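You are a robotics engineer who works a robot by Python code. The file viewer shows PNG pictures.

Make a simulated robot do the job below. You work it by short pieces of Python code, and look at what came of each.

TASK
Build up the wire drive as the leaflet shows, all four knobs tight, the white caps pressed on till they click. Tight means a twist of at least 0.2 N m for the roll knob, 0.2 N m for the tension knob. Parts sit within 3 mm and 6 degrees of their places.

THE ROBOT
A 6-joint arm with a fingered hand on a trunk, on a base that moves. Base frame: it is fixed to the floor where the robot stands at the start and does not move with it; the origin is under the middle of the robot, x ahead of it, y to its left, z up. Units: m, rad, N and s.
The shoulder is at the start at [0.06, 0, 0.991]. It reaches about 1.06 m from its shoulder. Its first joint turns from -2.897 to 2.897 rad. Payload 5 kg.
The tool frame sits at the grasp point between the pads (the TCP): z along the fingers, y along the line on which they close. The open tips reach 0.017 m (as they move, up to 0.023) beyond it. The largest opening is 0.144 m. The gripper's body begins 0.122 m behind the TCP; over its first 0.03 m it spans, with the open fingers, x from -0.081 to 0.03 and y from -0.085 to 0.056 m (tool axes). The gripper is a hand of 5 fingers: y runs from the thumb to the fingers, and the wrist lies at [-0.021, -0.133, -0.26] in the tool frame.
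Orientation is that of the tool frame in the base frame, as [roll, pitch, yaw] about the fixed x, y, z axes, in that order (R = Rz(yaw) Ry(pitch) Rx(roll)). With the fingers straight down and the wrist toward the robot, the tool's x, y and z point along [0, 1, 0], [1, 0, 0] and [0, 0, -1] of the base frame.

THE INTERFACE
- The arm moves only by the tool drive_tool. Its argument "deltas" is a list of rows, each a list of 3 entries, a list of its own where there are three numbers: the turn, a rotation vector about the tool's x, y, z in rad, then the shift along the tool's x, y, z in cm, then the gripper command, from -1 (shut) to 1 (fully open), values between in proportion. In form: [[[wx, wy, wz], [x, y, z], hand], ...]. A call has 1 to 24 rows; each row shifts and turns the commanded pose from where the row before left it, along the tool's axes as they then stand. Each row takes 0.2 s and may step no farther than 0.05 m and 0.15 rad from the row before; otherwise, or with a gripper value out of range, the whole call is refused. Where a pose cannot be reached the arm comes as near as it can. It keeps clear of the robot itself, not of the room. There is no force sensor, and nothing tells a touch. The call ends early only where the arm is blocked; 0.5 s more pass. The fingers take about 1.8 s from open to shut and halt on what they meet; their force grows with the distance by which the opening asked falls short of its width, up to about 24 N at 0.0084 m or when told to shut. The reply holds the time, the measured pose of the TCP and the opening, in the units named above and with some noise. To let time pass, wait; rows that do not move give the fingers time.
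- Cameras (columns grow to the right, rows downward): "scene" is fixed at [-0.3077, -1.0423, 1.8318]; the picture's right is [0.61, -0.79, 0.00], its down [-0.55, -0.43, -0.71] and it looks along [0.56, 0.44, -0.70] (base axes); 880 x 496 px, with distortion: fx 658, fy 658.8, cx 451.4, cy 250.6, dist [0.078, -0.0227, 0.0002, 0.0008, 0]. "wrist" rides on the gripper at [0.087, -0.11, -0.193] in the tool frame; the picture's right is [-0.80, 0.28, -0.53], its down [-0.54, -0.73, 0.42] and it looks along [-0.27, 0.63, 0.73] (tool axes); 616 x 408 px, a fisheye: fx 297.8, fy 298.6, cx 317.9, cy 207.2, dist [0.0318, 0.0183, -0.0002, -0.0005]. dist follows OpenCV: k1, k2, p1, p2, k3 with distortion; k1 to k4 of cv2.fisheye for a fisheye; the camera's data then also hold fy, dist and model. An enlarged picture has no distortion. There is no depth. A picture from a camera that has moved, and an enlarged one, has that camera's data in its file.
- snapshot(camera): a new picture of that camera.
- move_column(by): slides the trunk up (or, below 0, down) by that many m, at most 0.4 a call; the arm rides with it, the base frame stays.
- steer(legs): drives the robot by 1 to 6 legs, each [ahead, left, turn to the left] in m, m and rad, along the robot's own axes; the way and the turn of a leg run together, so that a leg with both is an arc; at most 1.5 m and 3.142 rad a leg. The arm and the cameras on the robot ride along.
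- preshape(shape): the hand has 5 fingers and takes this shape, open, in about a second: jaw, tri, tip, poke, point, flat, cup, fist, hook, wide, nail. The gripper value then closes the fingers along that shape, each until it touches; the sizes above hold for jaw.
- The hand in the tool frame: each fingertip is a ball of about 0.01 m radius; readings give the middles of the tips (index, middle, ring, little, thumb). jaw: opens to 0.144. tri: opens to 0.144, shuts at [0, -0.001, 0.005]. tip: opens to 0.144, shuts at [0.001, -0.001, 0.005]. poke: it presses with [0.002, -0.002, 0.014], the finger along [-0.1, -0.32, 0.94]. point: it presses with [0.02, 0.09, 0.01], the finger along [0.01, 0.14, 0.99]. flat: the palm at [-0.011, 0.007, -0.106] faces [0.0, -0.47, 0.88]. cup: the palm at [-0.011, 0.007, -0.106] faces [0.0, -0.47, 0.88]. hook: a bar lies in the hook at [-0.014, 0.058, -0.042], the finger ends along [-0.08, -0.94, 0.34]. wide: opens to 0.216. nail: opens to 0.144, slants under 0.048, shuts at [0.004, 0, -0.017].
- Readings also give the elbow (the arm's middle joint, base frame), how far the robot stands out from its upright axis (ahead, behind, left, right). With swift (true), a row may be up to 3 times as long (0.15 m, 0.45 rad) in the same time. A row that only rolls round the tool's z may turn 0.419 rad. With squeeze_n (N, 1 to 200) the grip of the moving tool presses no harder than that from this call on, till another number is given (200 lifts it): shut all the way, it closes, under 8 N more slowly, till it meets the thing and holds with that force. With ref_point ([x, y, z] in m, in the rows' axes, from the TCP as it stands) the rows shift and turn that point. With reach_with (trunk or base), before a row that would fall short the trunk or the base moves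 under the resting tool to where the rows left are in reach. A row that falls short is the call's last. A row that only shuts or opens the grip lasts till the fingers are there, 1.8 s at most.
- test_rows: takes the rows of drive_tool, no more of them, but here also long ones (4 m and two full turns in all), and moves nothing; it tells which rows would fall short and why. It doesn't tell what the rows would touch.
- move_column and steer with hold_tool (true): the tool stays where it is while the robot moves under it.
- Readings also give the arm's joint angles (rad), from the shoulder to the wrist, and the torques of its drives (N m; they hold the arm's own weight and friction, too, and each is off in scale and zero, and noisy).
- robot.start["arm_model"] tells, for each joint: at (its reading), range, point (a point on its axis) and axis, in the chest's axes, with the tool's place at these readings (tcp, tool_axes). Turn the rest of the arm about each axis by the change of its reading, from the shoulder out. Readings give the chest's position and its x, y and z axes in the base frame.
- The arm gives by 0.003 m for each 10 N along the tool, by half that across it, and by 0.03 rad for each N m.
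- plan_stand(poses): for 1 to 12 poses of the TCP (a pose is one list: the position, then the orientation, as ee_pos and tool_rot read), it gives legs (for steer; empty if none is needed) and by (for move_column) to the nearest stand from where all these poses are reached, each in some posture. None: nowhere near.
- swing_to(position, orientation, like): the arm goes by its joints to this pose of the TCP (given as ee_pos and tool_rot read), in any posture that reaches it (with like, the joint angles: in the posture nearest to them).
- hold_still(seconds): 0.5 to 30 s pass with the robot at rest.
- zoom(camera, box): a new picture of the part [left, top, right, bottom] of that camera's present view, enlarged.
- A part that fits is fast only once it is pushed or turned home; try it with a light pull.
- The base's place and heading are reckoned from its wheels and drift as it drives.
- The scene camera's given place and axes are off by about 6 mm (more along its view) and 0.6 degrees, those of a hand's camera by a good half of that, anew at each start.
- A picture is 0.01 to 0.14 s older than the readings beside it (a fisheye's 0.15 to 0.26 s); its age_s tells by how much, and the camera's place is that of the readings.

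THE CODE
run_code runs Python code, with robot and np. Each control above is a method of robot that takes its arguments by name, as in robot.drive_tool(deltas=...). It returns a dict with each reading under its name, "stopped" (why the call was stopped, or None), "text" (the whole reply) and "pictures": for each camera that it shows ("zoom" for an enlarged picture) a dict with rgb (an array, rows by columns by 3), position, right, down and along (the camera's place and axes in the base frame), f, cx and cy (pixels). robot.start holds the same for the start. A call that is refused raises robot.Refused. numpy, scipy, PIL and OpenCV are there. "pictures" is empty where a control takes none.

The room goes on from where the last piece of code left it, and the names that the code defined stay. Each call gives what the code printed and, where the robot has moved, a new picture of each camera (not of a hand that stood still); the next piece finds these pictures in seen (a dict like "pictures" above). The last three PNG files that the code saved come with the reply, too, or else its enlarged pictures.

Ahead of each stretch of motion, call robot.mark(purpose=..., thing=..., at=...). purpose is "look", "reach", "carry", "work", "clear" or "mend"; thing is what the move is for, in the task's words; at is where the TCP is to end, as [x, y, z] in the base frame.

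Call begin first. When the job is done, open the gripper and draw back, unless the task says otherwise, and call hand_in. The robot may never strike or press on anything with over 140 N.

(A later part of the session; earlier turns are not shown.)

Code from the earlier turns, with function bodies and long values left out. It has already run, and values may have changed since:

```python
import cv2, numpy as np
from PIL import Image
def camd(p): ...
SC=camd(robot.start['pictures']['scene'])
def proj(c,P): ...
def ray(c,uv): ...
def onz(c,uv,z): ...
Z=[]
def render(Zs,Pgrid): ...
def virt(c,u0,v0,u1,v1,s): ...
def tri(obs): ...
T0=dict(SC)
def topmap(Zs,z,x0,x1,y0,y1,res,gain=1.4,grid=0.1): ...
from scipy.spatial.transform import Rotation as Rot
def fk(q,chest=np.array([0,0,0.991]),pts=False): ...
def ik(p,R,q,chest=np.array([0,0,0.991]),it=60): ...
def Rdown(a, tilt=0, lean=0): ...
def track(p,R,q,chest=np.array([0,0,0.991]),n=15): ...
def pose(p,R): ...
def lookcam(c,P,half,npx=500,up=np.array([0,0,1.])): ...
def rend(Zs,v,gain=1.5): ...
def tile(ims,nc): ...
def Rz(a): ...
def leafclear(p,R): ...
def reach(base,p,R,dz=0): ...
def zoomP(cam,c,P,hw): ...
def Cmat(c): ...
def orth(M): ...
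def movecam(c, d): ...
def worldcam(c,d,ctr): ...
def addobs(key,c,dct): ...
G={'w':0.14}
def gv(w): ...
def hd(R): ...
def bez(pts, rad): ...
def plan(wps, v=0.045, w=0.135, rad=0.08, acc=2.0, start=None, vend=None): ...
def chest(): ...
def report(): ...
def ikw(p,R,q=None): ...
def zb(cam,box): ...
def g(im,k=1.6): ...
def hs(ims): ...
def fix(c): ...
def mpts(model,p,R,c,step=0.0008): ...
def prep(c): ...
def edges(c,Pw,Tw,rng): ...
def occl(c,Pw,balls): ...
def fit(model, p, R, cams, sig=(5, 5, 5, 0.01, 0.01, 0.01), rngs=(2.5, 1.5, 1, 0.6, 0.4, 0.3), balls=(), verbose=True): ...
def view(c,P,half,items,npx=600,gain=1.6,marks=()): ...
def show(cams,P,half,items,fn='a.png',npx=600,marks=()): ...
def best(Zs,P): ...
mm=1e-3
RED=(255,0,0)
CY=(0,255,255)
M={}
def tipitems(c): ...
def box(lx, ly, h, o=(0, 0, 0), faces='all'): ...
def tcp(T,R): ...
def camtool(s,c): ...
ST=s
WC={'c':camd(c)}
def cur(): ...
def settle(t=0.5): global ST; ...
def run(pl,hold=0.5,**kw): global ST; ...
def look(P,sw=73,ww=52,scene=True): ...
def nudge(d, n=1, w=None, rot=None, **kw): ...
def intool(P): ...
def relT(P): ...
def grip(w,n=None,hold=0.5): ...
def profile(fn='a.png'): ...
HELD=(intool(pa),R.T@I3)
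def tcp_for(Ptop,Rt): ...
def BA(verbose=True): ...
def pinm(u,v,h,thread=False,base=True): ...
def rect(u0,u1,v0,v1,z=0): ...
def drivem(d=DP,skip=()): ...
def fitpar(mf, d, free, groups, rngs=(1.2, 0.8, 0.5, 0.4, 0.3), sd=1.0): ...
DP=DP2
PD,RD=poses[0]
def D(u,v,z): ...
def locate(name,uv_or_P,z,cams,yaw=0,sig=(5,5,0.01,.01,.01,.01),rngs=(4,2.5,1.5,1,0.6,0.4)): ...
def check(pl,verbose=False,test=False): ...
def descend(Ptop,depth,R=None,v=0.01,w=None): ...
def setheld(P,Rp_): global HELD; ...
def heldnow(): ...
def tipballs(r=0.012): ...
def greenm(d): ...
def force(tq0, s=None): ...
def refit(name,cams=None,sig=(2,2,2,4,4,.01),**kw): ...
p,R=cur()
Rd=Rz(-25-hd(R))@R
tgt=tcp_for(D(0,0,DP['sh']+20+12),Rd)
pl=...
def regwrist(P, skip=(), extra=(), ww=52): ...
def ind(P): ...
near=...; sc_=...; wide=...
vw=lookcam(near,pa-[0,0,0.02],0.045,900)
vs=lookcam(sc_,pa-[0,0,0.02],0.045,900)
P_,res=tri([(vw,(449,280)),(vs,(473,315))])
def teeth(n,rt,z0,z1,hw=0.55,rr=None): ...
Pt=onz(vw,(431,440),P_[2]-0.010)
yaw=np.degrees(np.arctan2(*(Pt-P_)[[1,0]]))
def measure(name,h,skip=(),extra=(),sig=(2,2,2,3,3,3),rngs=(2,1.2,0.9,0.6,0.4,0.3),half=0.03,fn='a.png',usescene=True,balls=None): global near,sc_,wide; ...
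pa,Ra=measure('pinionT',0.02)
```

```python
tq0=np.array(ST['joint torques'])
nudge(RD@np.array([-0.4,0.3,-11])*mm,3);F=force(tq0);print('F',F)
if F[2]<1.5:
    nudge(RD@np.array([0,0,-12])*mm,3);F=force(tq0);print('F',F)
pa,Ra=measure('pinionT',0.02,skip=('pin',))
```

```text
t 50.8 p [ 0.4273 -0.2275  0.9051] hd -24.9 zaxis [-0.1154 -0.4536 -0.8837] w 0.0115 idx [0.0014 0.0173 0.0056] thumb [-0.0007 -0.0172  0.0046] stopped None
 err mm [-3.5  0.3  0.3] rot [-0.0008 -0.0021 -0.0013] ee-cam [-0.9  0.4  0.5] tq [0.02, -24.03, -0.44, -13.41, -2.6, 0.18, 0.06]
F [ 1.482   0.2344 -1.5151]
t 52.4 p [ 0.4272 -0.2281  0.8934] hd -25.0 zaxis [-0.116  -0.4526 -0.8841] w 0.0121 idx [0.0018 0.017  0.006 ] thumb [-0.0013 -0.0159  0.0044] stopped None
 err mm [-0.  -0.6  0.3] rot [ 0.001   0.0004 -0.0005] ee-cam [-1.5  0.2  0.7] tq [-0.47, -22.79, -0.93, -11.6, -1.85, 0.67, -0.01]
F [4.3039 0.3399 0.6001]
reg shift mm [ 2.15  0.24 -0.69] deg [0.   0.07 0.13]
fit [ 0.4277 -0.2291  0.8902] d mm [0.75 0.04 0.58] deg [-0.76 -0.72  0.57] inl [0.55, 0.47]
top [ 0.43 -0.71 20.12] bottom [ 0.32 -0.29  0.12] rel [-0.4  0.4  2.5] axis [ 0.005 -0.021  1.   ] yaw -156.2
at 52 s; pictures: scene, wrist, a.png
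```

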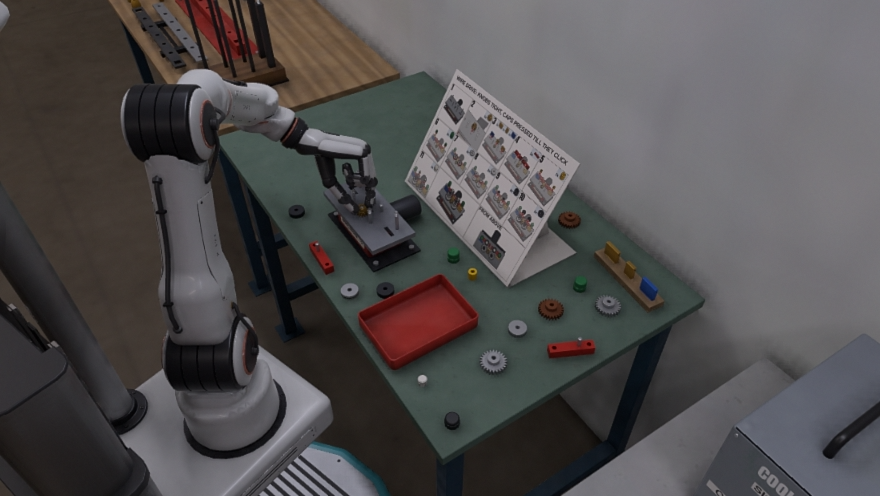

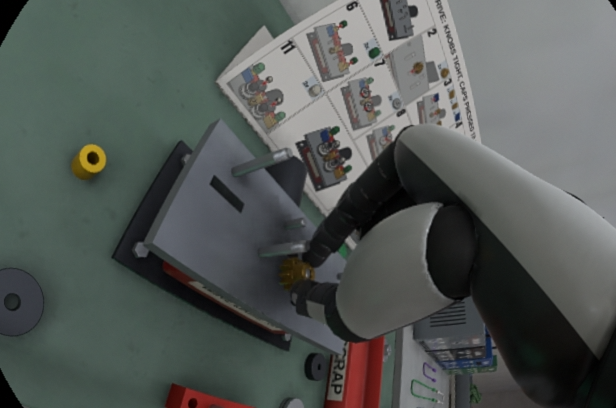

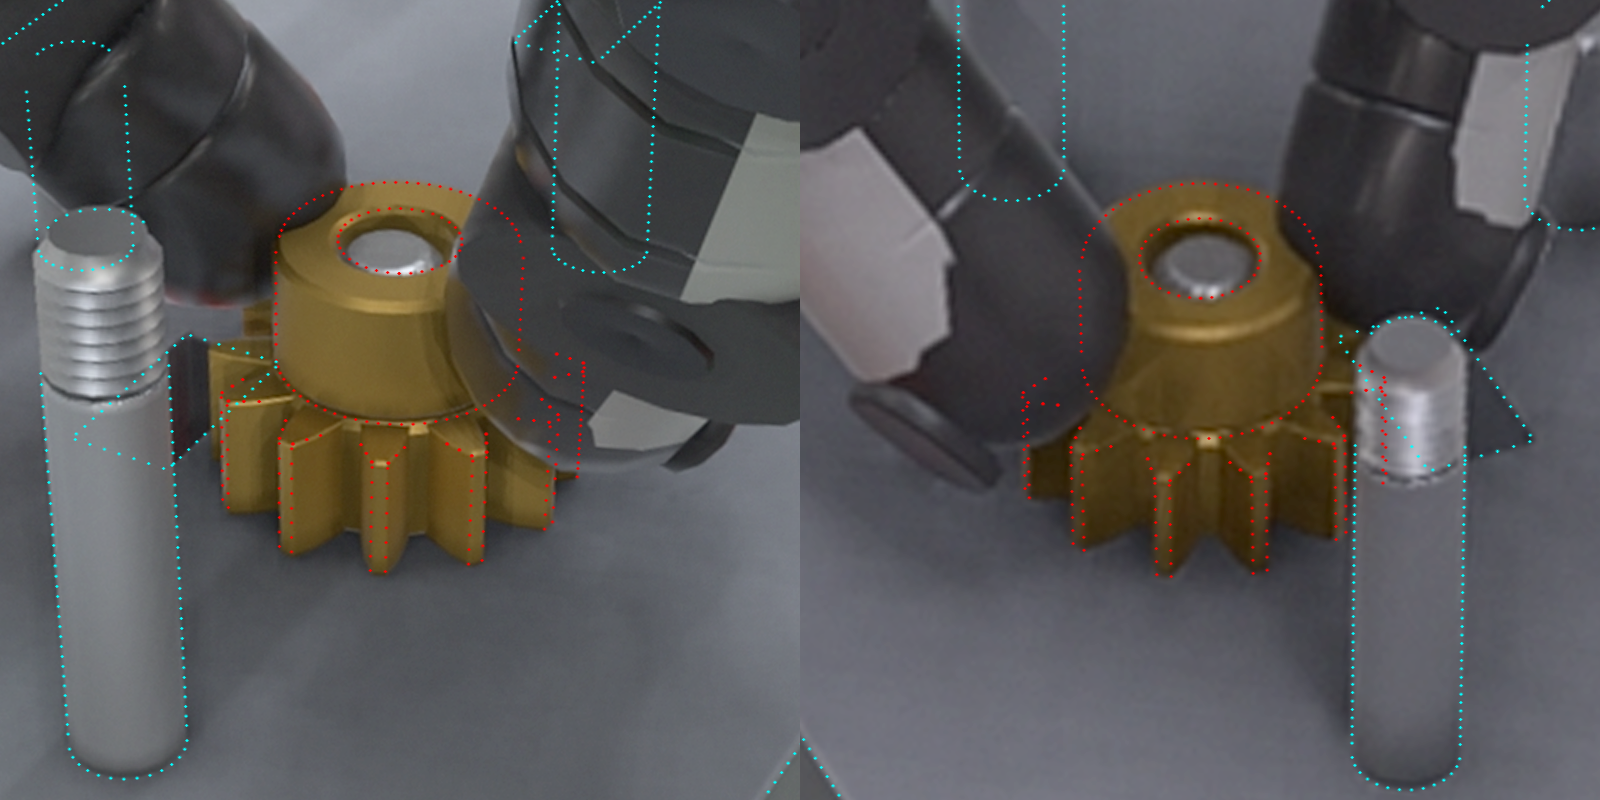

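```python
Zf=[fix(z) for z in Z];T0f=fix(T0)
def guidem(d): return box(d['L']*mm,d['t']*mm,d['h']*mm)
GD={}
spf=fix(zb('scene',[560,225,706,307]))
for n,uv,L in (('g1',(1441,692),44),('g2',(1502,753),26),('g3',(1566,814),44)):
    P=onz(T0f,uv,0.846)
    d,ps=fitpar(guidem,dict(L=L,t=8,h=32),['L','t','h'],[[[spf],P,Rz(-24-90),(4,4,0.01,.01,.01,3)]],rngs=(3,2,1.2,0.8,0.5,0.4),sd=2)
    GD[n]=(d,*ps[0]);print(n,d,ps[0][0],hd(ps[0][1]))
show([spf],GD['g2'][1]-[0,0,.02],0.1,[(guidem(d),p_,R_,RED) for d,p_,R_ in GD.values()],npx=1100)
for n,h,t in (('g3',-24,18),('g2',-24,15),('g1',66,-20),('g1',66,-27),('g2',66,-27),('g3',66,-27),('g3',66,-35)):
    R=Rdown(h,t);P=tcp(GD[n][1]-[0,0,0.007],R);q,e,_=ikw(P,R,np.array([0.5,0.8,0,1.1,0.4,1.0,-1.5]));print(n,h,t,q.round(2),round(e,4),leafclear(P,R),leafclear(P+[0,0,0.03],R))
```

```text
inl [0.78]
g1 {'L': np.float64(43.66), 't': np.float64(7.69), 'h': np.float64(33.21)} [ 0.7026 -0.7022  0.846 ] -23.7689345131071
inl [0.82]
g2 {'L': np.float64(23.15), 't': np.float64(7.59), 'h': np.float64(33.4)} [ 0.6775 -0.7585  0.846 ] -24.313932091617406
inl [0.79]
g3 {'L': np.float64(43.38), 't': np.float64(7.84), 'h': np.float64(32.65)} [ 0.6541 -0.8105  0.846 ] -23.86240532519059
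g3 -24 18 [ 0.73  0.97  0.    0.88  0.36  0.95 -0.77] 0.0 ('cam', np.float64(0.112)) ('cam', np.float64(0.114))
g2 -24 15 [ 0.63  0.89  0.    1.    0.32  0.82 -0.65] 0.0 ('cam', np.float64(0.043)) ('cam', np.float64(0.047))
g1 66 -20 [ 0.59  1.24  0.    0.36  0.21  1.65 -2.44] 0.0 ('p1', np.float64(0.071)) ('p1', np.float64(0.058))
g1 66 -27 [ 0.6   1.01  0.    0.8   0.43  1.35 -2.57] 0.0 ('p1', np.float64(0.062)) ('p1', np.float64(0.05))
g2 66 -27 [ 0.68  1.09  0.    0.67  0.37  1.47 -2.63] 0.0 ('kn1', np.float64(0.098)) ('kn1', np.float64(0.086))
g3 66 -27 [ 0.75  1.23  0.    0.41  0.28  1.64 -2.66] 0.0 ('kn1', np.float64(0.135)) ('kn1', np.float64(0.126))
g3 66 -35 [ 0.77  1.02  0.    0.83  0.52  1.37 -2.84] 0.0 ('kn1', np.float64(0.131)) ('kn1', np.float64(0.122))
at 52 s; pictures: a.png
```

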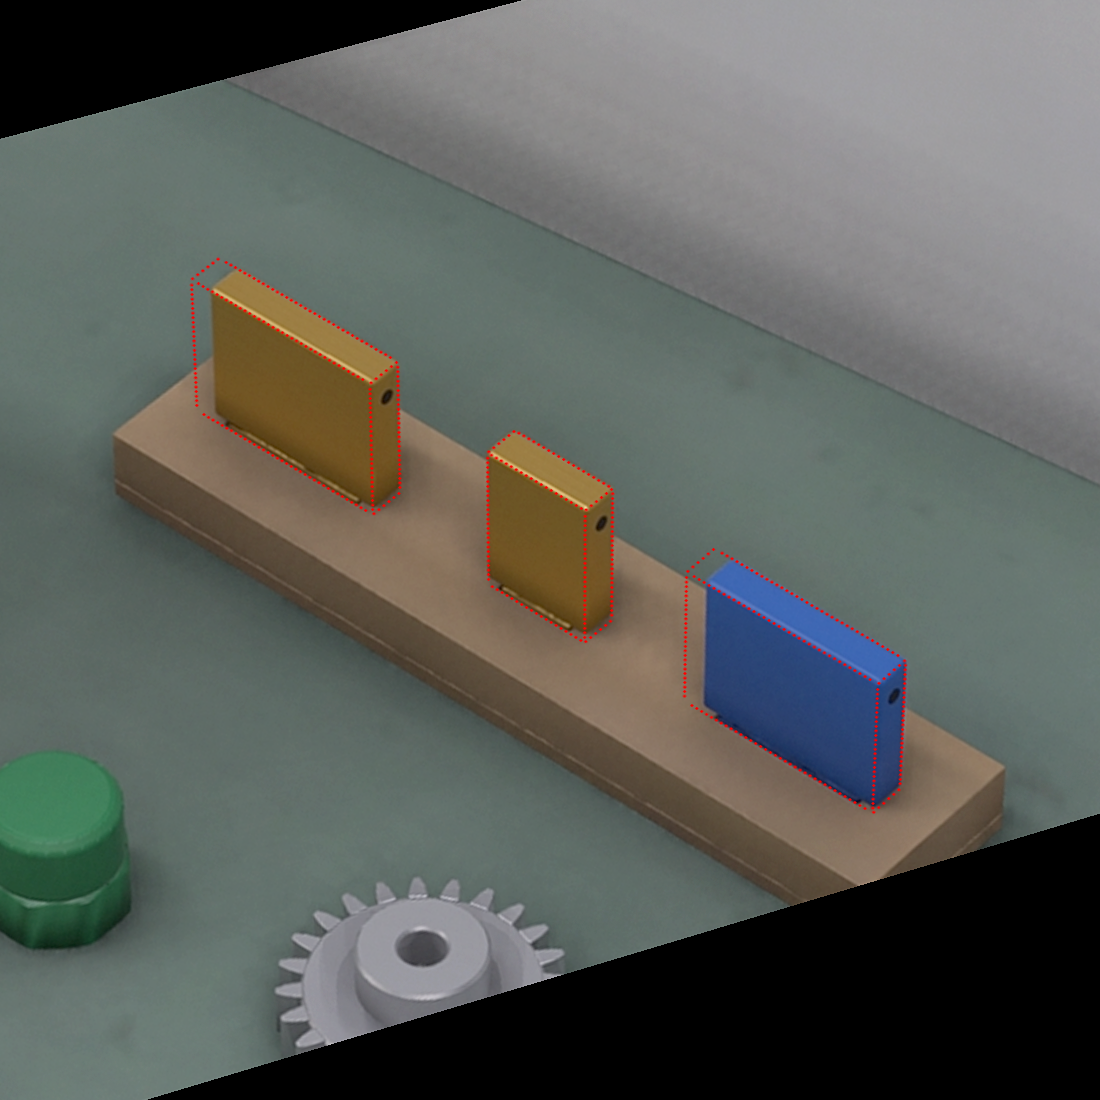

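```python
for n,uv,L in (('g1',(1441,692),38.5),('g2',(1502,753),23),('g3',(1566,814),38.5)):
    P=onz(T0f,uv,0.8475)
    d,ps=fitpar(guidem,dict(L=L,t=7.8,h=31),['L','t','h'],[[[spf],P,Rz(-24-90),(4,4,0.01,.01,.01,3)]],rngs=(2,1.2,0.8,0.5,0.4),sd=1)
    GD[n]=(d,*ps[0]);print(n,d,ps[0][0],hd(ps[0][1]))
show([spf],GD['g2'][1]-[0,0,.02],0.1,[(guidem(d),p_,R_,RED) for d,p_,R_ in GD.values()],npx=900)
for n,u,t in (('g3',-82.3,-33),('g3',-82.3,-28),('g2',0,-28),('g1',82.3,-26)):
    R=Rdown(-108.3,t)
    for z in (24,60):
        P=tcp(D(u,19,z),R);q,e,_=ikw(P,R);print(n,t,z,q.round(2),round(e,4),leafclear(P,R))
```

```text
inl [0.83]
g1 {'L': np.float64(38.8), 't': np.float64(7.72), 'h': np.float64(33.11)} [ 0.7001 -0.7049  0.8475] -23.931335985598828
inl [0.84]
g2 {'L': np.float64(22.86), 't': np.float64(7.75), 'h': np.float64(32.99)} [ 0.676  -0.7589  0.8475] -23.91922843732965
inl [0.85]
g3 {'L': np.float64(36.66), 't': np.float64(7.78), 'h': np.float64(32.61)} [ 0.6521 -0.812   0.8475] -23.919341291351103
g3 -33 24 [-0.32  1.9   0.    0.03 -2.86  2.86 -3.  ] 0.9721 ('cam', np.float64(0.085))
g3 -33 60 [-0.32  1.87  0.    0.03 -2.86  2.86 -3.  ] 0.9662 ('cam', np.float64(0.099))
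g3 -28 24 [-0.35  1.71  0.    0.28 -2.86  2.86 -2.94] 0.973 ('cam', np.float64(0.098))
g3 -28 60 [-0.36  2.06  0.    0.03 -2.8   2.56 -3.  ] 0.931 ('cam', np.float64(0.113))
g2 -28 24 [-0.35  0.76  0.    1.11 -1.43  2.71  0.89] 0.0 ('cam', np.float64(0.07))
g2 -28 60 [-0.31  1.5   0.    0.28 -2.86  2.86 -2.93] 0.9221 ('cam', np.float64(0.088))
g1 -26 24 [-0.25  0.58  0.    1.39 -1.23  2.38  1.11] 0.0 ('cam', np.float64(0.076))
g1 -26 60 [-0.25  0.55  0.    1.34 -1.34  2.52  0.98] 0.0 ('cam', np.float64(0.094))
at 52 s; pictures: a.png
```

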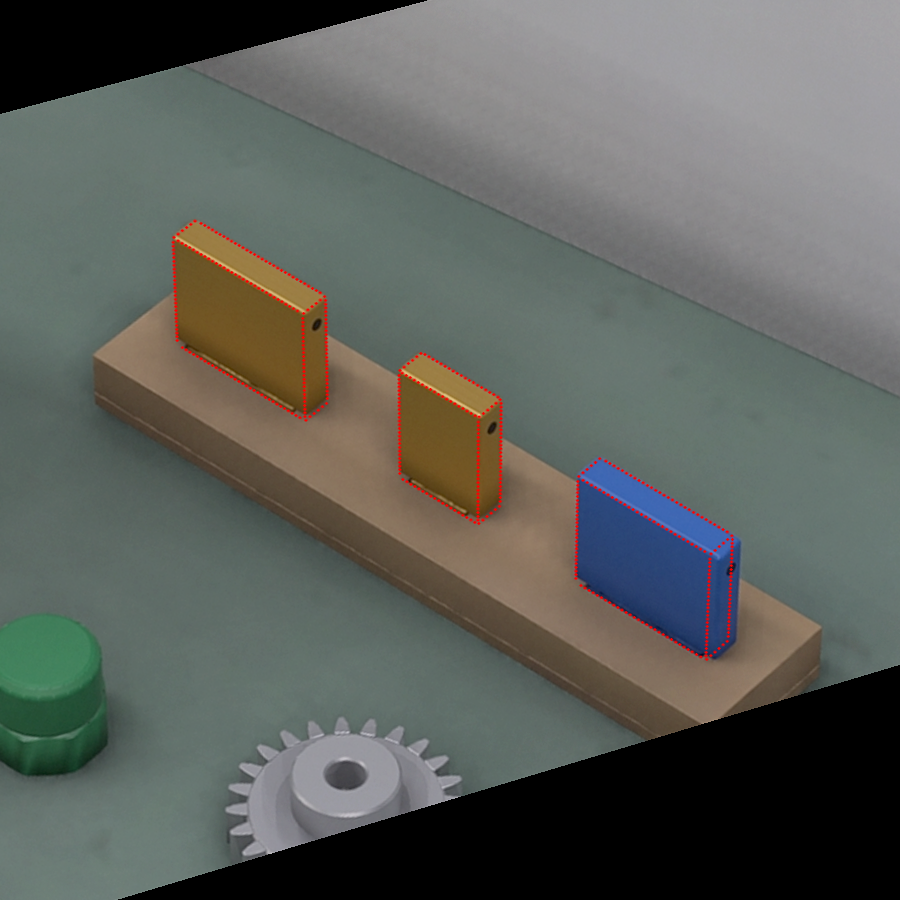

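```python
TT=np.array([0.0007,-0.001,0.0048])
GL={'g1':39,'g2':23,'g3':39}
for n in GL: M[n]=box(GL[n]*mm,7.8*mm,32.3*mm)
for n in GL:
    GD[n]=(None,*fit(M[n],GD[n][1]+(GD[n][2][:,0]*0.001 if n=='g3' else 0),GD[n][2],[spf],sig=(2,2,.01,.01,.01,1),rngs=(1.5,1,.6,.4)))
def release(w,up,n=3):
    global ST
    ST=robot.drive_tool(deltas=[[[0,0,0],[0,0,0],gv(w)]]);G['w']=w
robot.mark(purpose='clear',thing='pinion',at=(cur()[0]+[0,0,0.05]).tolist())
release(0.027,0)
Rg=Rdown(-28,6,-5);Pg=GD['g3'][1]+GD['g3'][2][:,0]*0.011
p,R=cur();tg=tcp(Pg+[0,0,0.024],Rg)
pl=plan([(p+[0,0,0.065],None,None),([0.44,-0.45,0.97],Rdown(-45,-5,-5),0.022),([0.50,-0.72,0.95],Rdown(-45,6,-5),None),(tg+[0,0,0.04],Rg,None),(tg,Rg,None)],rad=0.1,v=0.043)
if check(pl):
    robot.mark(purpose='reach',thing='blue guide',at=tcp(Pg-[0,0,0.009],Rg).tolist());run(pl)
    cs_=look(GD['g3'][1]-[0,0,0.015],ww=60)
    pa,Ra=fit(M['g3'],GD['g3'][1],GD['g3'][2],cs_[:1],sig=(5,5,2,.01,.01,1),rngs=(4,2.5,1.5,1,.6,.4),balls=tipballs());print(relT(pa),hd(Ra))
    Image.fromarray(np.hstack([view(c,pa,0.045,tipitems(c)+[(M['g3'],pa,Ra,RED)],800) for c in cs_])).save('a.png')
```

```text
fit [ 0.7001 -0.7049  0.8475] d mm [ 0.    0.02 -0.  ] deg [-0.    0.   -0.27] inl [0.68]
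fit [ 0.676  -0.7589  0.8475] d mm [ 0.02  0.02 -0.  ] deg [ 0.    0.   -0.24] inl [0.63]
fit [ 0.6516 -0.813   0.8475] d mm [-0.1  -0.08 -0.  ] deg [ 0.    0.   -0.23] inl [0.74]
rows 20 ikerr 0.0000 maxdq 0.26 sv 0.054 q4 1.10..2.12 q [ 0.67  0.79  0.    1.11  0.21  0.65 -0.55] leaf ('tip', np.float64(0.06))
t 59.5 p [ 0.6432 -0.8261  0.8825] hd -28.9 zaxis [ 0.1313  0.0438 -0.9904] w 0.0242 idx [0.0007 0.0221 0.005 ] thumb [-0.0001 -0.0239  0.0039] stopped None
 err mm [-3.8 -1.8  6.2] rot [-0.0064 -0.0052 -0.0074] ee-cam [-2.6 -1.3 -0.2] tq [0.03, -38.85, -0.48, -17.46, 0.48, -1.58, -0.01]
fit [ 0.6518 -0.8122  0.8479] d mm [0.16 0.75 0.39] deg [-0.   0.  -0.6] inl [0.64]
[  8.4562  12.6187 -29.8114] -24.74554318761923
at 60 s; pictures: scene, wrist, a.png
```

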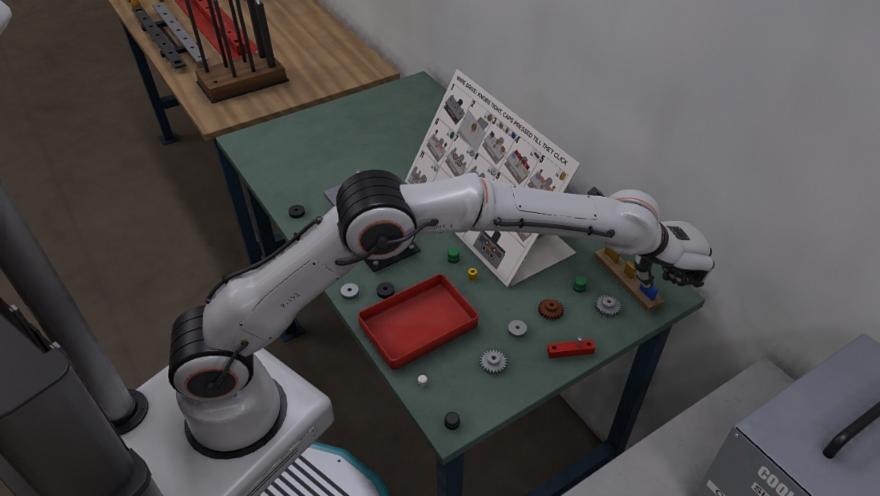

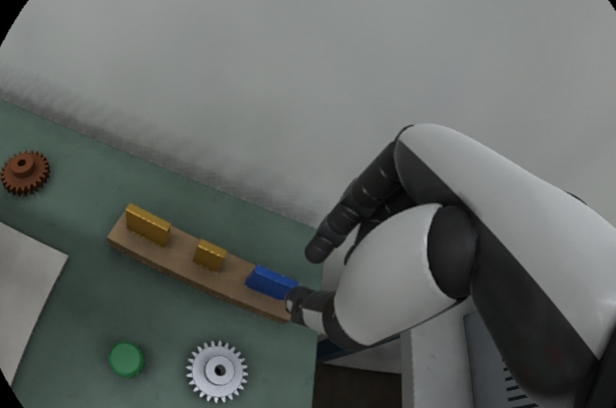

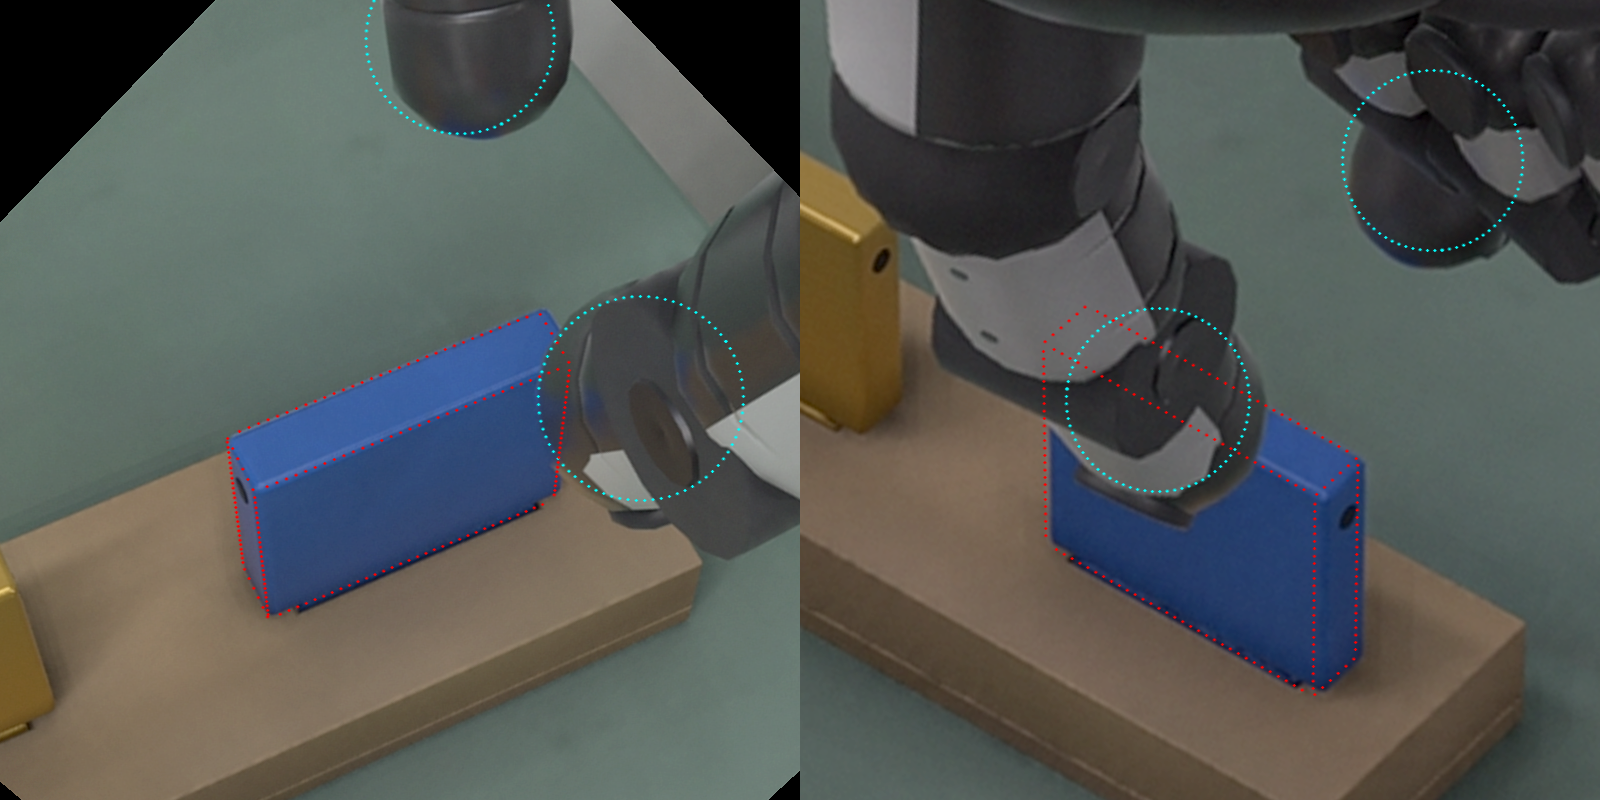

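```python
Pg=pa+Ra[:,0]*0.010
descend(Pg,0.0095,Rg)
cs_=look(pa-[0,0,0.012],ww=60)
pa,Ra=fit(M['g3'],pa,Ra,cs_[:1],sig=(4,4,2,.01,.01,1),rngs=(3,2,1.5,1,.6,.4),balls=tipballs());print(Ra.T@relT(pa))
im1=[view(c,pa,0.04,tipitems(c)+[(M['g3'],pa,Ra,RED)]) for c in cs_]
d=Ra.T@relT(pa)-[-10,0,9.5]
if np.abs(d).max()<2.2:
    setheld(pa,Ra);grip(0,12)
    robot.mark(purpose='carry',thing='blue guide',at=D(-82,19,28).tolist())
    p,R=cur();run(plan([(p+[0,0,0.028],None,None)],v=0.008,acc=1))
    P_,R_=heldnow();cs_=look(P_-[0,0,0.015],ww=60);pa,Ra,_=refit('g3',cs_[:1],sig=(3,3,3,4,4,4),rngs=(3,2,1.5,1,.6,.4))
    im1+=[view(c,pa-[0,0,0.015],0.04,[(M['g3'],pa,Ra,RED)]) for c in cs_]
Image.fromarray(tile(im1,2)).save('a.png')
```

```text
t 61.6 p [ 0.6452 -0.8222  0.8415] hd -28.6 zaxis [ 0.1246  0.0557 -0.9906] w 0.0242 idx [0.0007 0.0221 0.005 ] thumb [-0.0001 -0.0239  0.0039] stopped None
 err mm [-2.4  0.4 -1.6] rot [ 0.0049  0.0013 -0.001 ] ee-cam [-2.2  0.9 -0.3] tq [-0.15, -40.05, -0.42, -16.99, 0.49, -1.57, -0.03]
fit [ 0.6497 -0.8109  0.8493] d mm [-2.06  1.35  1.37] deg [ 0.    0.   -0.13] inl [0.51]
[-10.9348  -0.1069  12.508 ]
at 62 s; pictures: scene, wrist, a.png
```

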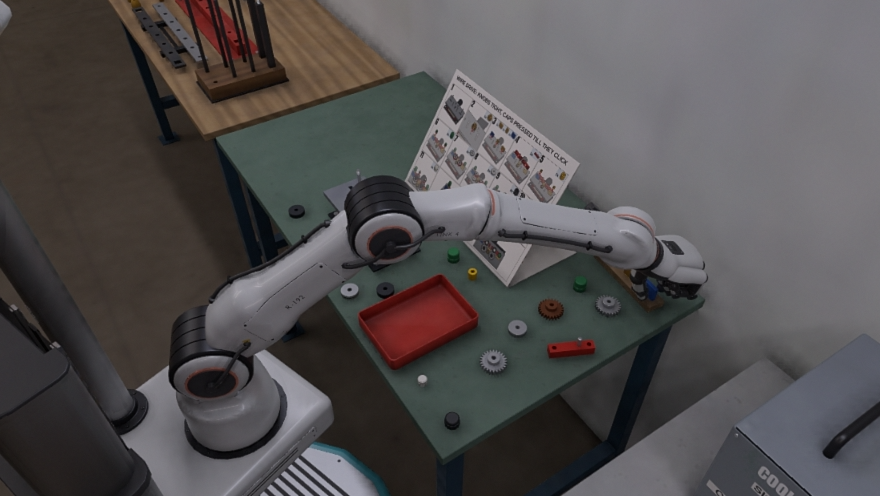

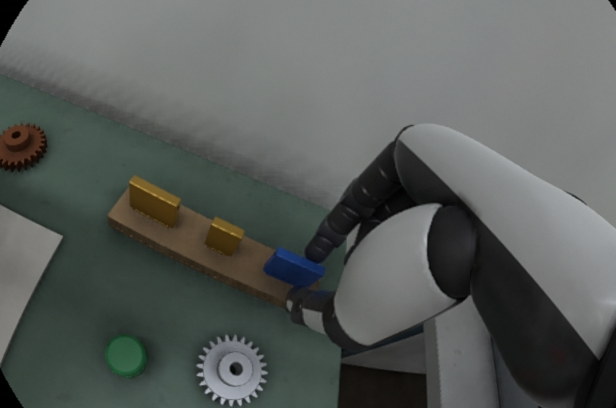

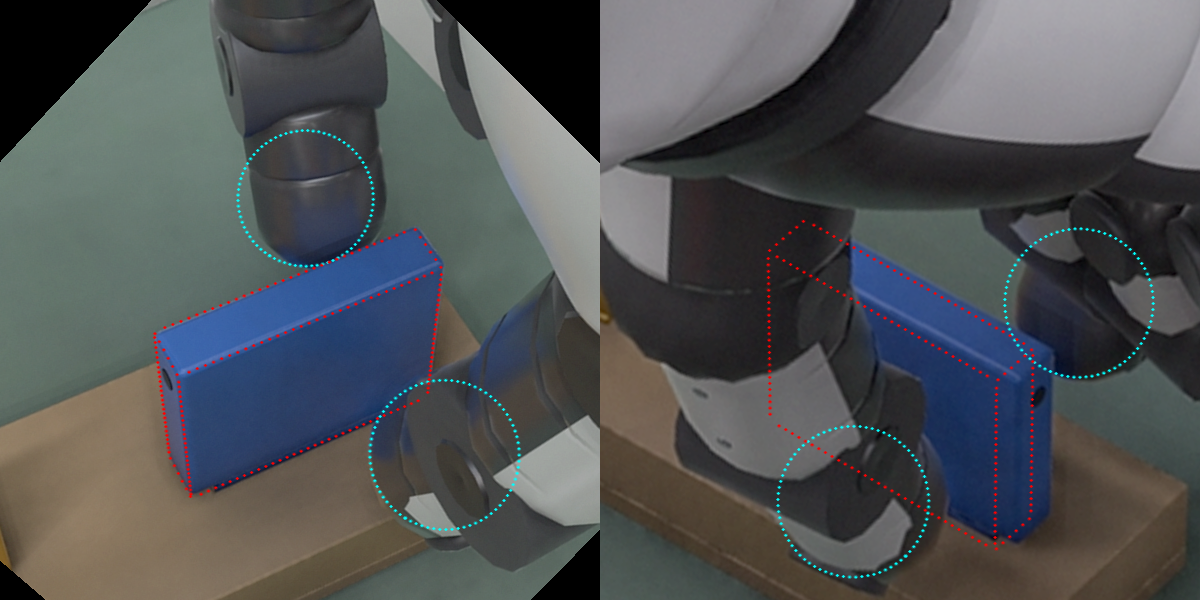

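```python
setheld(pa,Ra);grip(0,12)
robot.mark(purpose='carry',thing='blue guide',at=D(-82,19,28).tolist())
p,R=cur();run(plan([(p+[0,0,0.028],None,None)],v=0.008,acc=1))
P_,R_=heldnow();cs_=look(P_-[0,0,0.015],ww=60);pa,Ra,_=refit('g3',cs_[:1],sig=(3,3,3,4,4,4),rngs=(3,2,1.5,1,.6,.4))
show(cs_,pa-[0,0,0.02],0.04,[(M['g3'],pa,Ra,RED)],npx=800)
```

```text
t 63.8 p [ 0.6453 -0.8222  0.8414] hd -28.6 zaxis [ 0.1247  0.0556 -0.9906] w 0.0043 idx [0.0013 0.0114 0.005 ] thumb [-0.0002 -0.0122  0.0041] stopped None
 err mm [ 0.1 -0.  -0.1] rot [-0.0001 -0.0001 -0.0002] ee-cam [-2.3  0.9 -0.3] tq [-0.15, -39.85, -0.32, -17.39, 0.44, -1.53, -0.04]
t 65.6 p [ 0.6447 -0.8212  0.8702] hd -28.7 zaxis [ 0.1252  0.0554 -0.9906] w 0.0043 idx [0.0013 0.0114 0.005 ] thumb [-0.0002 -0.0122  0.0041] stopped None
 err mm [-0.5  1.   0.7] rot [-0.     -0.0005 -0.001 ] ee-cam [-0.6 -0.2  0.4] tq [-0.25, -39.33, -0.67, -17.6, 0.54, -1.61, -0.03]
fit [ 0.6492 -0.81    0.876 ] d mm [-0.07 -0.06 -1.95] deg [-1.22 -0.83  0.1 ] inl [0.55]
rel [ 4.4421  9.8975 10.5555] axis [-0.0151  0.0214  0.9997]
at 66 s; pictures: scene, wrist, a.png
```

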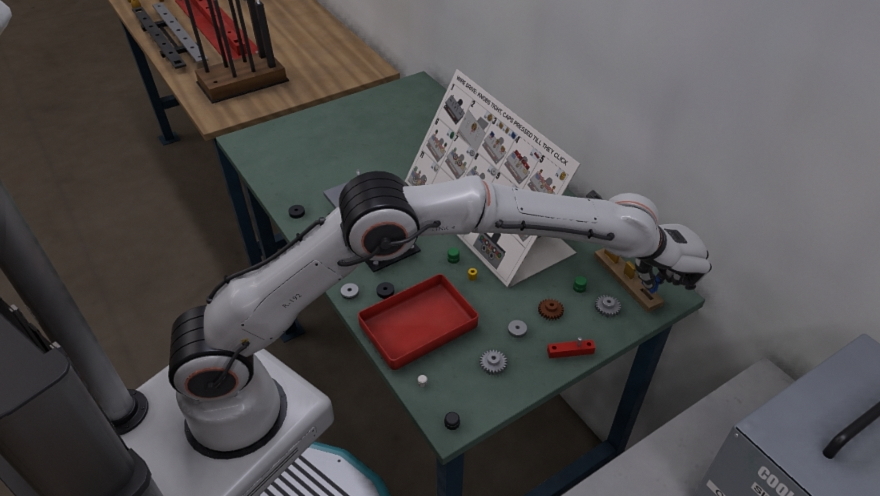

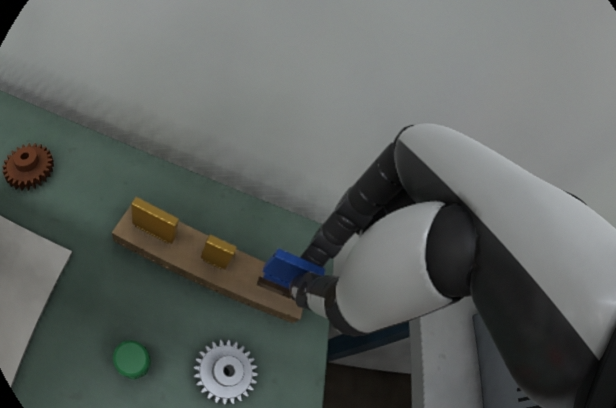

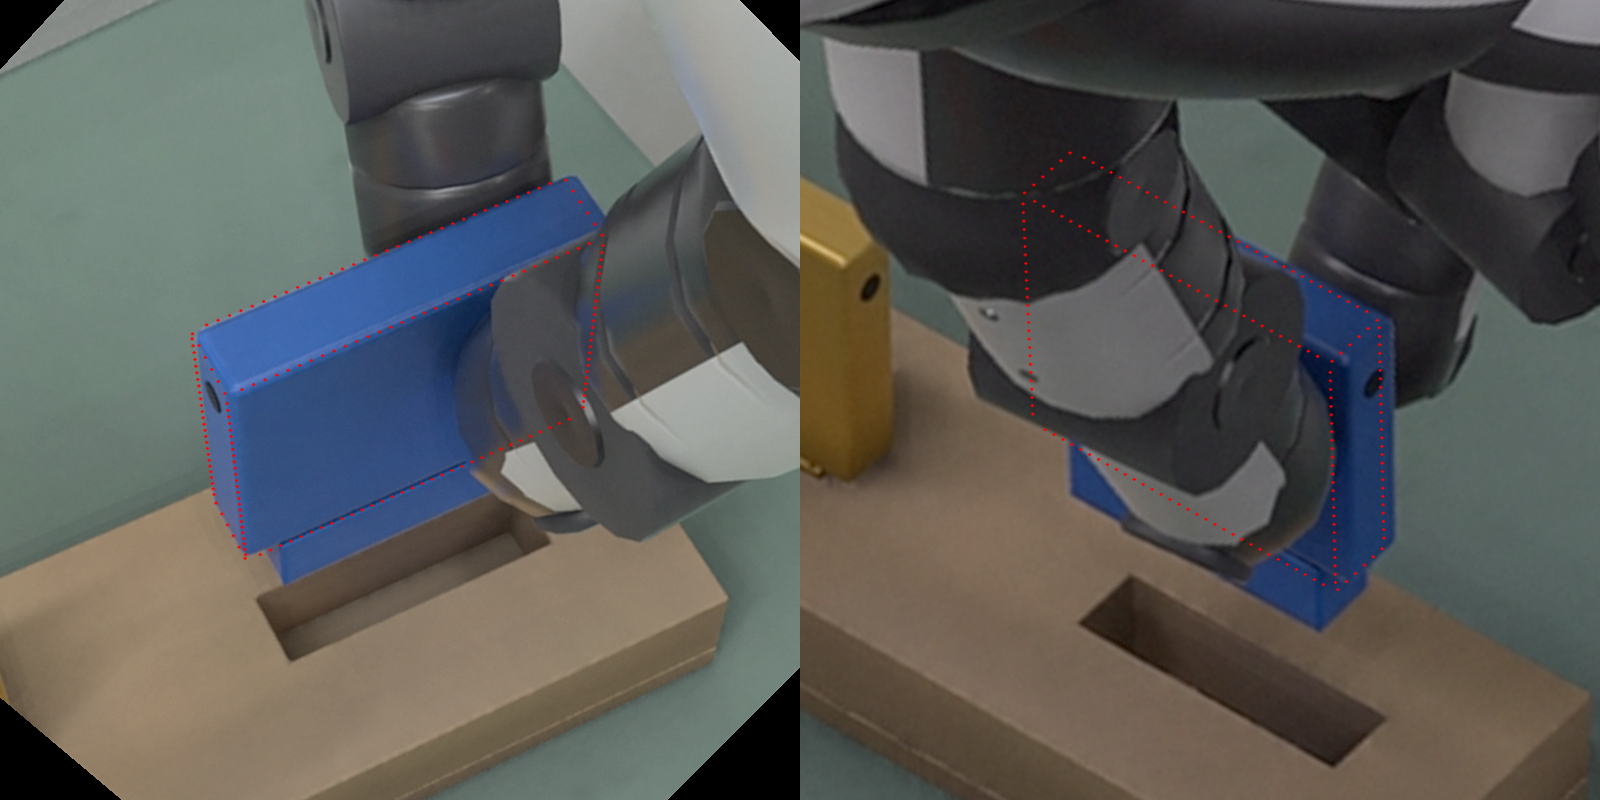

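```python
def guidem(d): return box(d['L']*mm,d['t']*mm,d['h']*mm)[:]+[e for e in box(d['tl']*mm,d['tt']*mm,d['th']*mm,(0,0,-d['h']*mm)) if not(abs(e[1][2]+d['h']*mm)<1e-9 and abs(e[2][2]+d['h']*mm)<1e-9)]
GP=dict(L=39,t=7.8,h=31.8,tl=31.7,tt=7.8,th=9.5)
M['g3']=guidem(GP)
setheld(pa,Ra);p,R=cur()
def hand_for(Rpart): return Rpart@HELD[1].T
Rd=hand_for(RD);print(hd(Rd),Rd[:,2])
SV=(DP['sv0']+DP['sv1'])/2;SU=(DP['s0']+DP['s1'])/2
tgt=tcp_for(D(-SU,SV-2,41.3+33),Rd)-np.array([5,1,-3])*mm
pl=plan([(p+[-0.01,0,0.05],None,None),([0.50,-0.70,0.975],Rz(-14)@R,None),([0.42,-0.42,0.995],Rz(-14)@R,None),(tgt*[1,1,0]+[-0.01,-0.03,0.99],Rd,None),(tgt,Rd,None)],rad=0.12,v=0.044)
if check(pl):
    run(pl)
    pa,Ra=measure('g3',0.0413,skip=('pin',),rngs=(3,2,1.2,0.9,0.6,0.4),half=0.05)
```

```text
-22.12849883782668 [ 0.0993  0.0916 -0.9908]
rows 20 ikerr 0.0000 maxdq 0.21 sv 0.058 q4 1.13..2.22 q [-0.54 -0.03  0.    2.08 -1.    0.82  1.27] leaf ('tip', np.float64(0.066))
t 71.3 p [ 0.4597 -0.169   0.9399] hd -22.0 zaxis [ 0.1025  0.0865 -0.991 ] w 0.0043 idx [0.0013 0.0114 0.005 ] thumb [-0.0002 -0.0122  0.0041] stopped None
 err mm [-2.5 -0.3 -1.6] rot [-0.0053 -0.0034  0.0016] ee-cam [-1.7  0.1 -1.9] tq [-0.1, -19.16, -0.52, -15.89, -1.77, -0.93, -0.03]
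reg shift mm [ 3.29  1.06 -2.43] deg [0.03 0.02 0.14]
fit [ 0.4656 -0.1561  0.9452] d mm [-0.66  0.22  1.71] deg [ 0.81 -0.33  0.84] inl [0.56, 0.39]
top [-80.82  12.3   74.9 ] bottom [-81.31  12.51  33.6 ] rel [ 2.7 10.4 12.4] axis [ 0.012 -0.005  1.   ] yaw 1.1
at 71 s; pictures: scene, wrist, a.png
```

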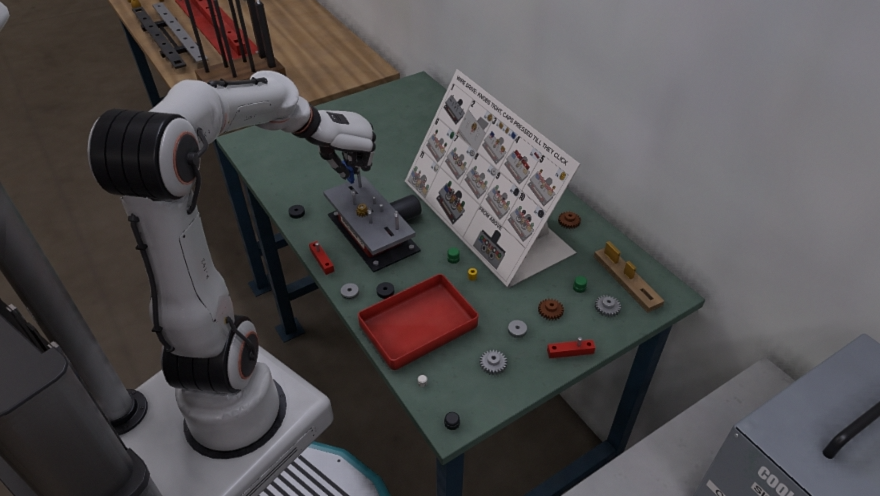

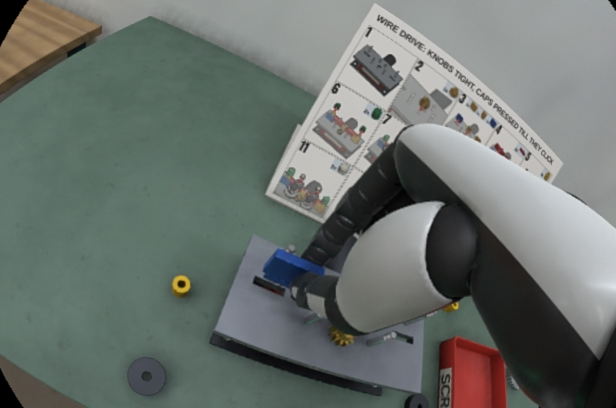

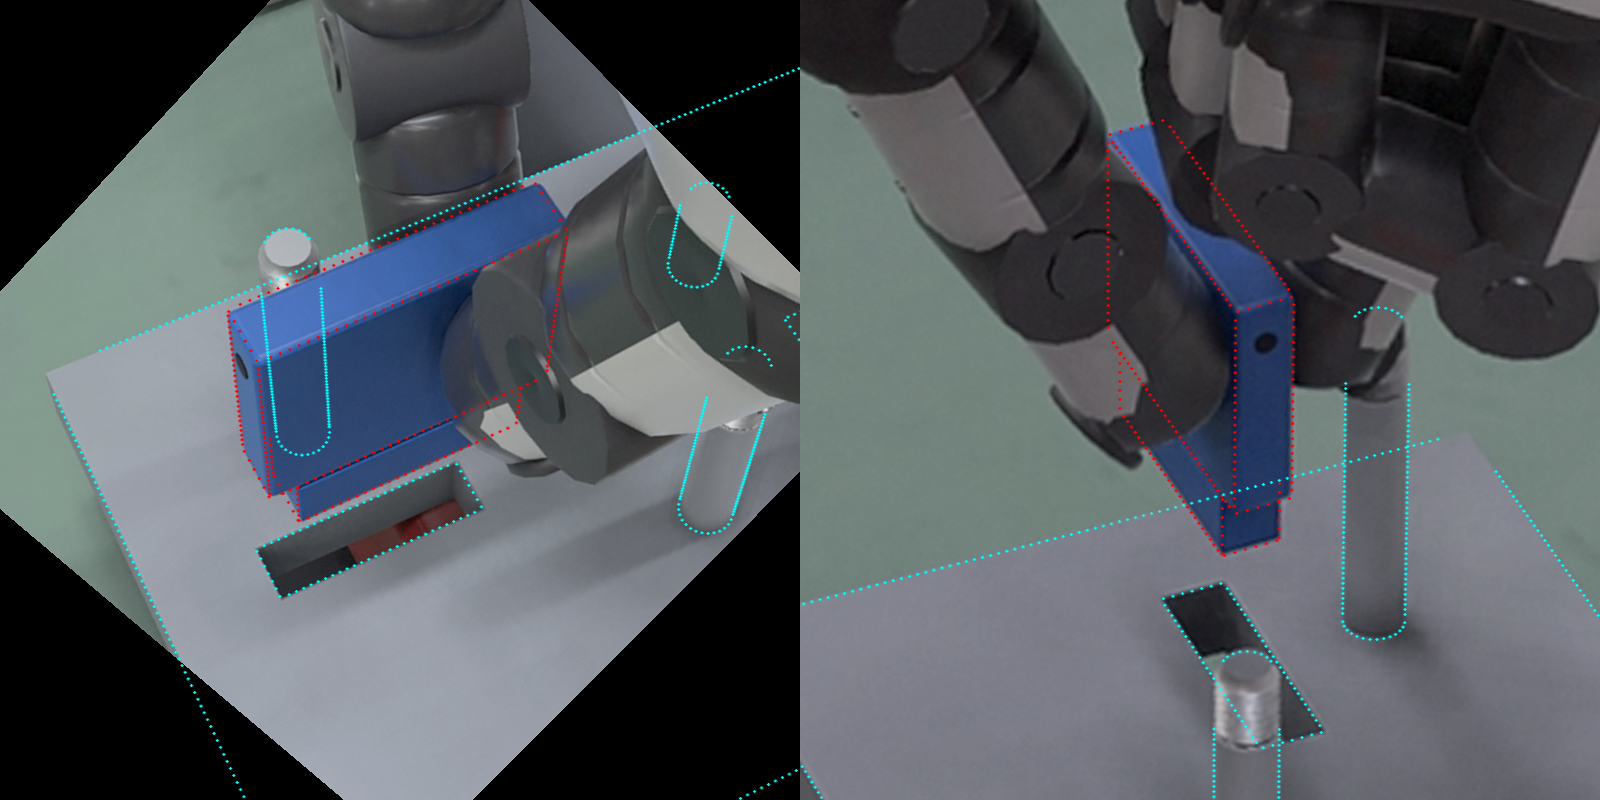

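```python
GP,ps=fitpar(guidem,GP,['L','t','h','tl','tt','th'],[[[near,sc_],pa,Ra,(1,1,1,1,1,1)]],rngs=(0.7,0.5,0.4,0.3),sd=0.4);print(GP)
pa,Ra=ps[0];M['g3']=guidem(GP);setheld(pa,Ra);HG=(GP['h']+GP['th'])*mm
def bring(Pbot,h,Rpart=None,via=None,v=0.012,w=None,**kw):
    # move the held part's bottom middle to Pbot, with the part's axes Rpart (None: upright, same turn)
    P_,R_=heldnow()
    if Rpart is None:
        ax=np.cross(R_[:,2],RD[:,2]);Rpart=Rot.from_rotvec(ax).as_matrix()@R_
    Rt=hand_for(Rpart);tg=tcp_for(np.array(Pbot)+Rpart[:,2]*h,Rt);p,R=cur()
    wps=[(tg,Rt,w)] if via is None else [(tg+[0,0,via*(p[2]-tg[2])],Rt,w),(tg,Rt,None)]
    run(plan(wps,v=v,w=0.06,rad=0.008,acc=1),**kw)
bring(D(-SU,SV,2.5),HG,RD,via=0.5)
pa,Ra=measure('g3',HG,skip=('pin','sL'),half=0.035)
```

```text
inl [0.92 0.76]
{'L': np.float64(39.3), 't': np.float64(7.52), 'h': np.float64(31.64), 'tl': np.float64(31.8), 'tt': np.float64(7.83), 'th': np.float64(9.22)}
t 73.1 p [ 0.4666 -0.1701  0.9068] hd -23.0 zaxis [ 0.0948  0.0778 -0.9924] w 0.0024 idx [0.0013 0.0114 0.005 ] thumb [ 0.0003 -0.0119  0.0045] stopped None
 err mm [-2.9 -1.6  0.7] rot [0.0006 0.0027 0.0025] ee-cam [-1.9 -0.8  0.8] tq [-0.08, -20.18, -0.48, -15.27, -1.76, -0.75, -0.03]
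reg shift mm [ 2.27  1.22 -0.59] deg [ 0.04 -0.02  0.16]
fit [ 0.4718 -0.1568  0.9131] d mm [ 0.16  0.29 -0.6 ] deg [-0.15 -0.09 -1.47] inl [0.61, 0.42]
top [-82.09  18.52  42.88] bottom [-82.03  18.51   2.02] rel [ 3.1 10.7 11.7] axis [-0.001  0.     1.   ] yaw -1.2
at 73 s; pictures: scene, wrist, a.png
```

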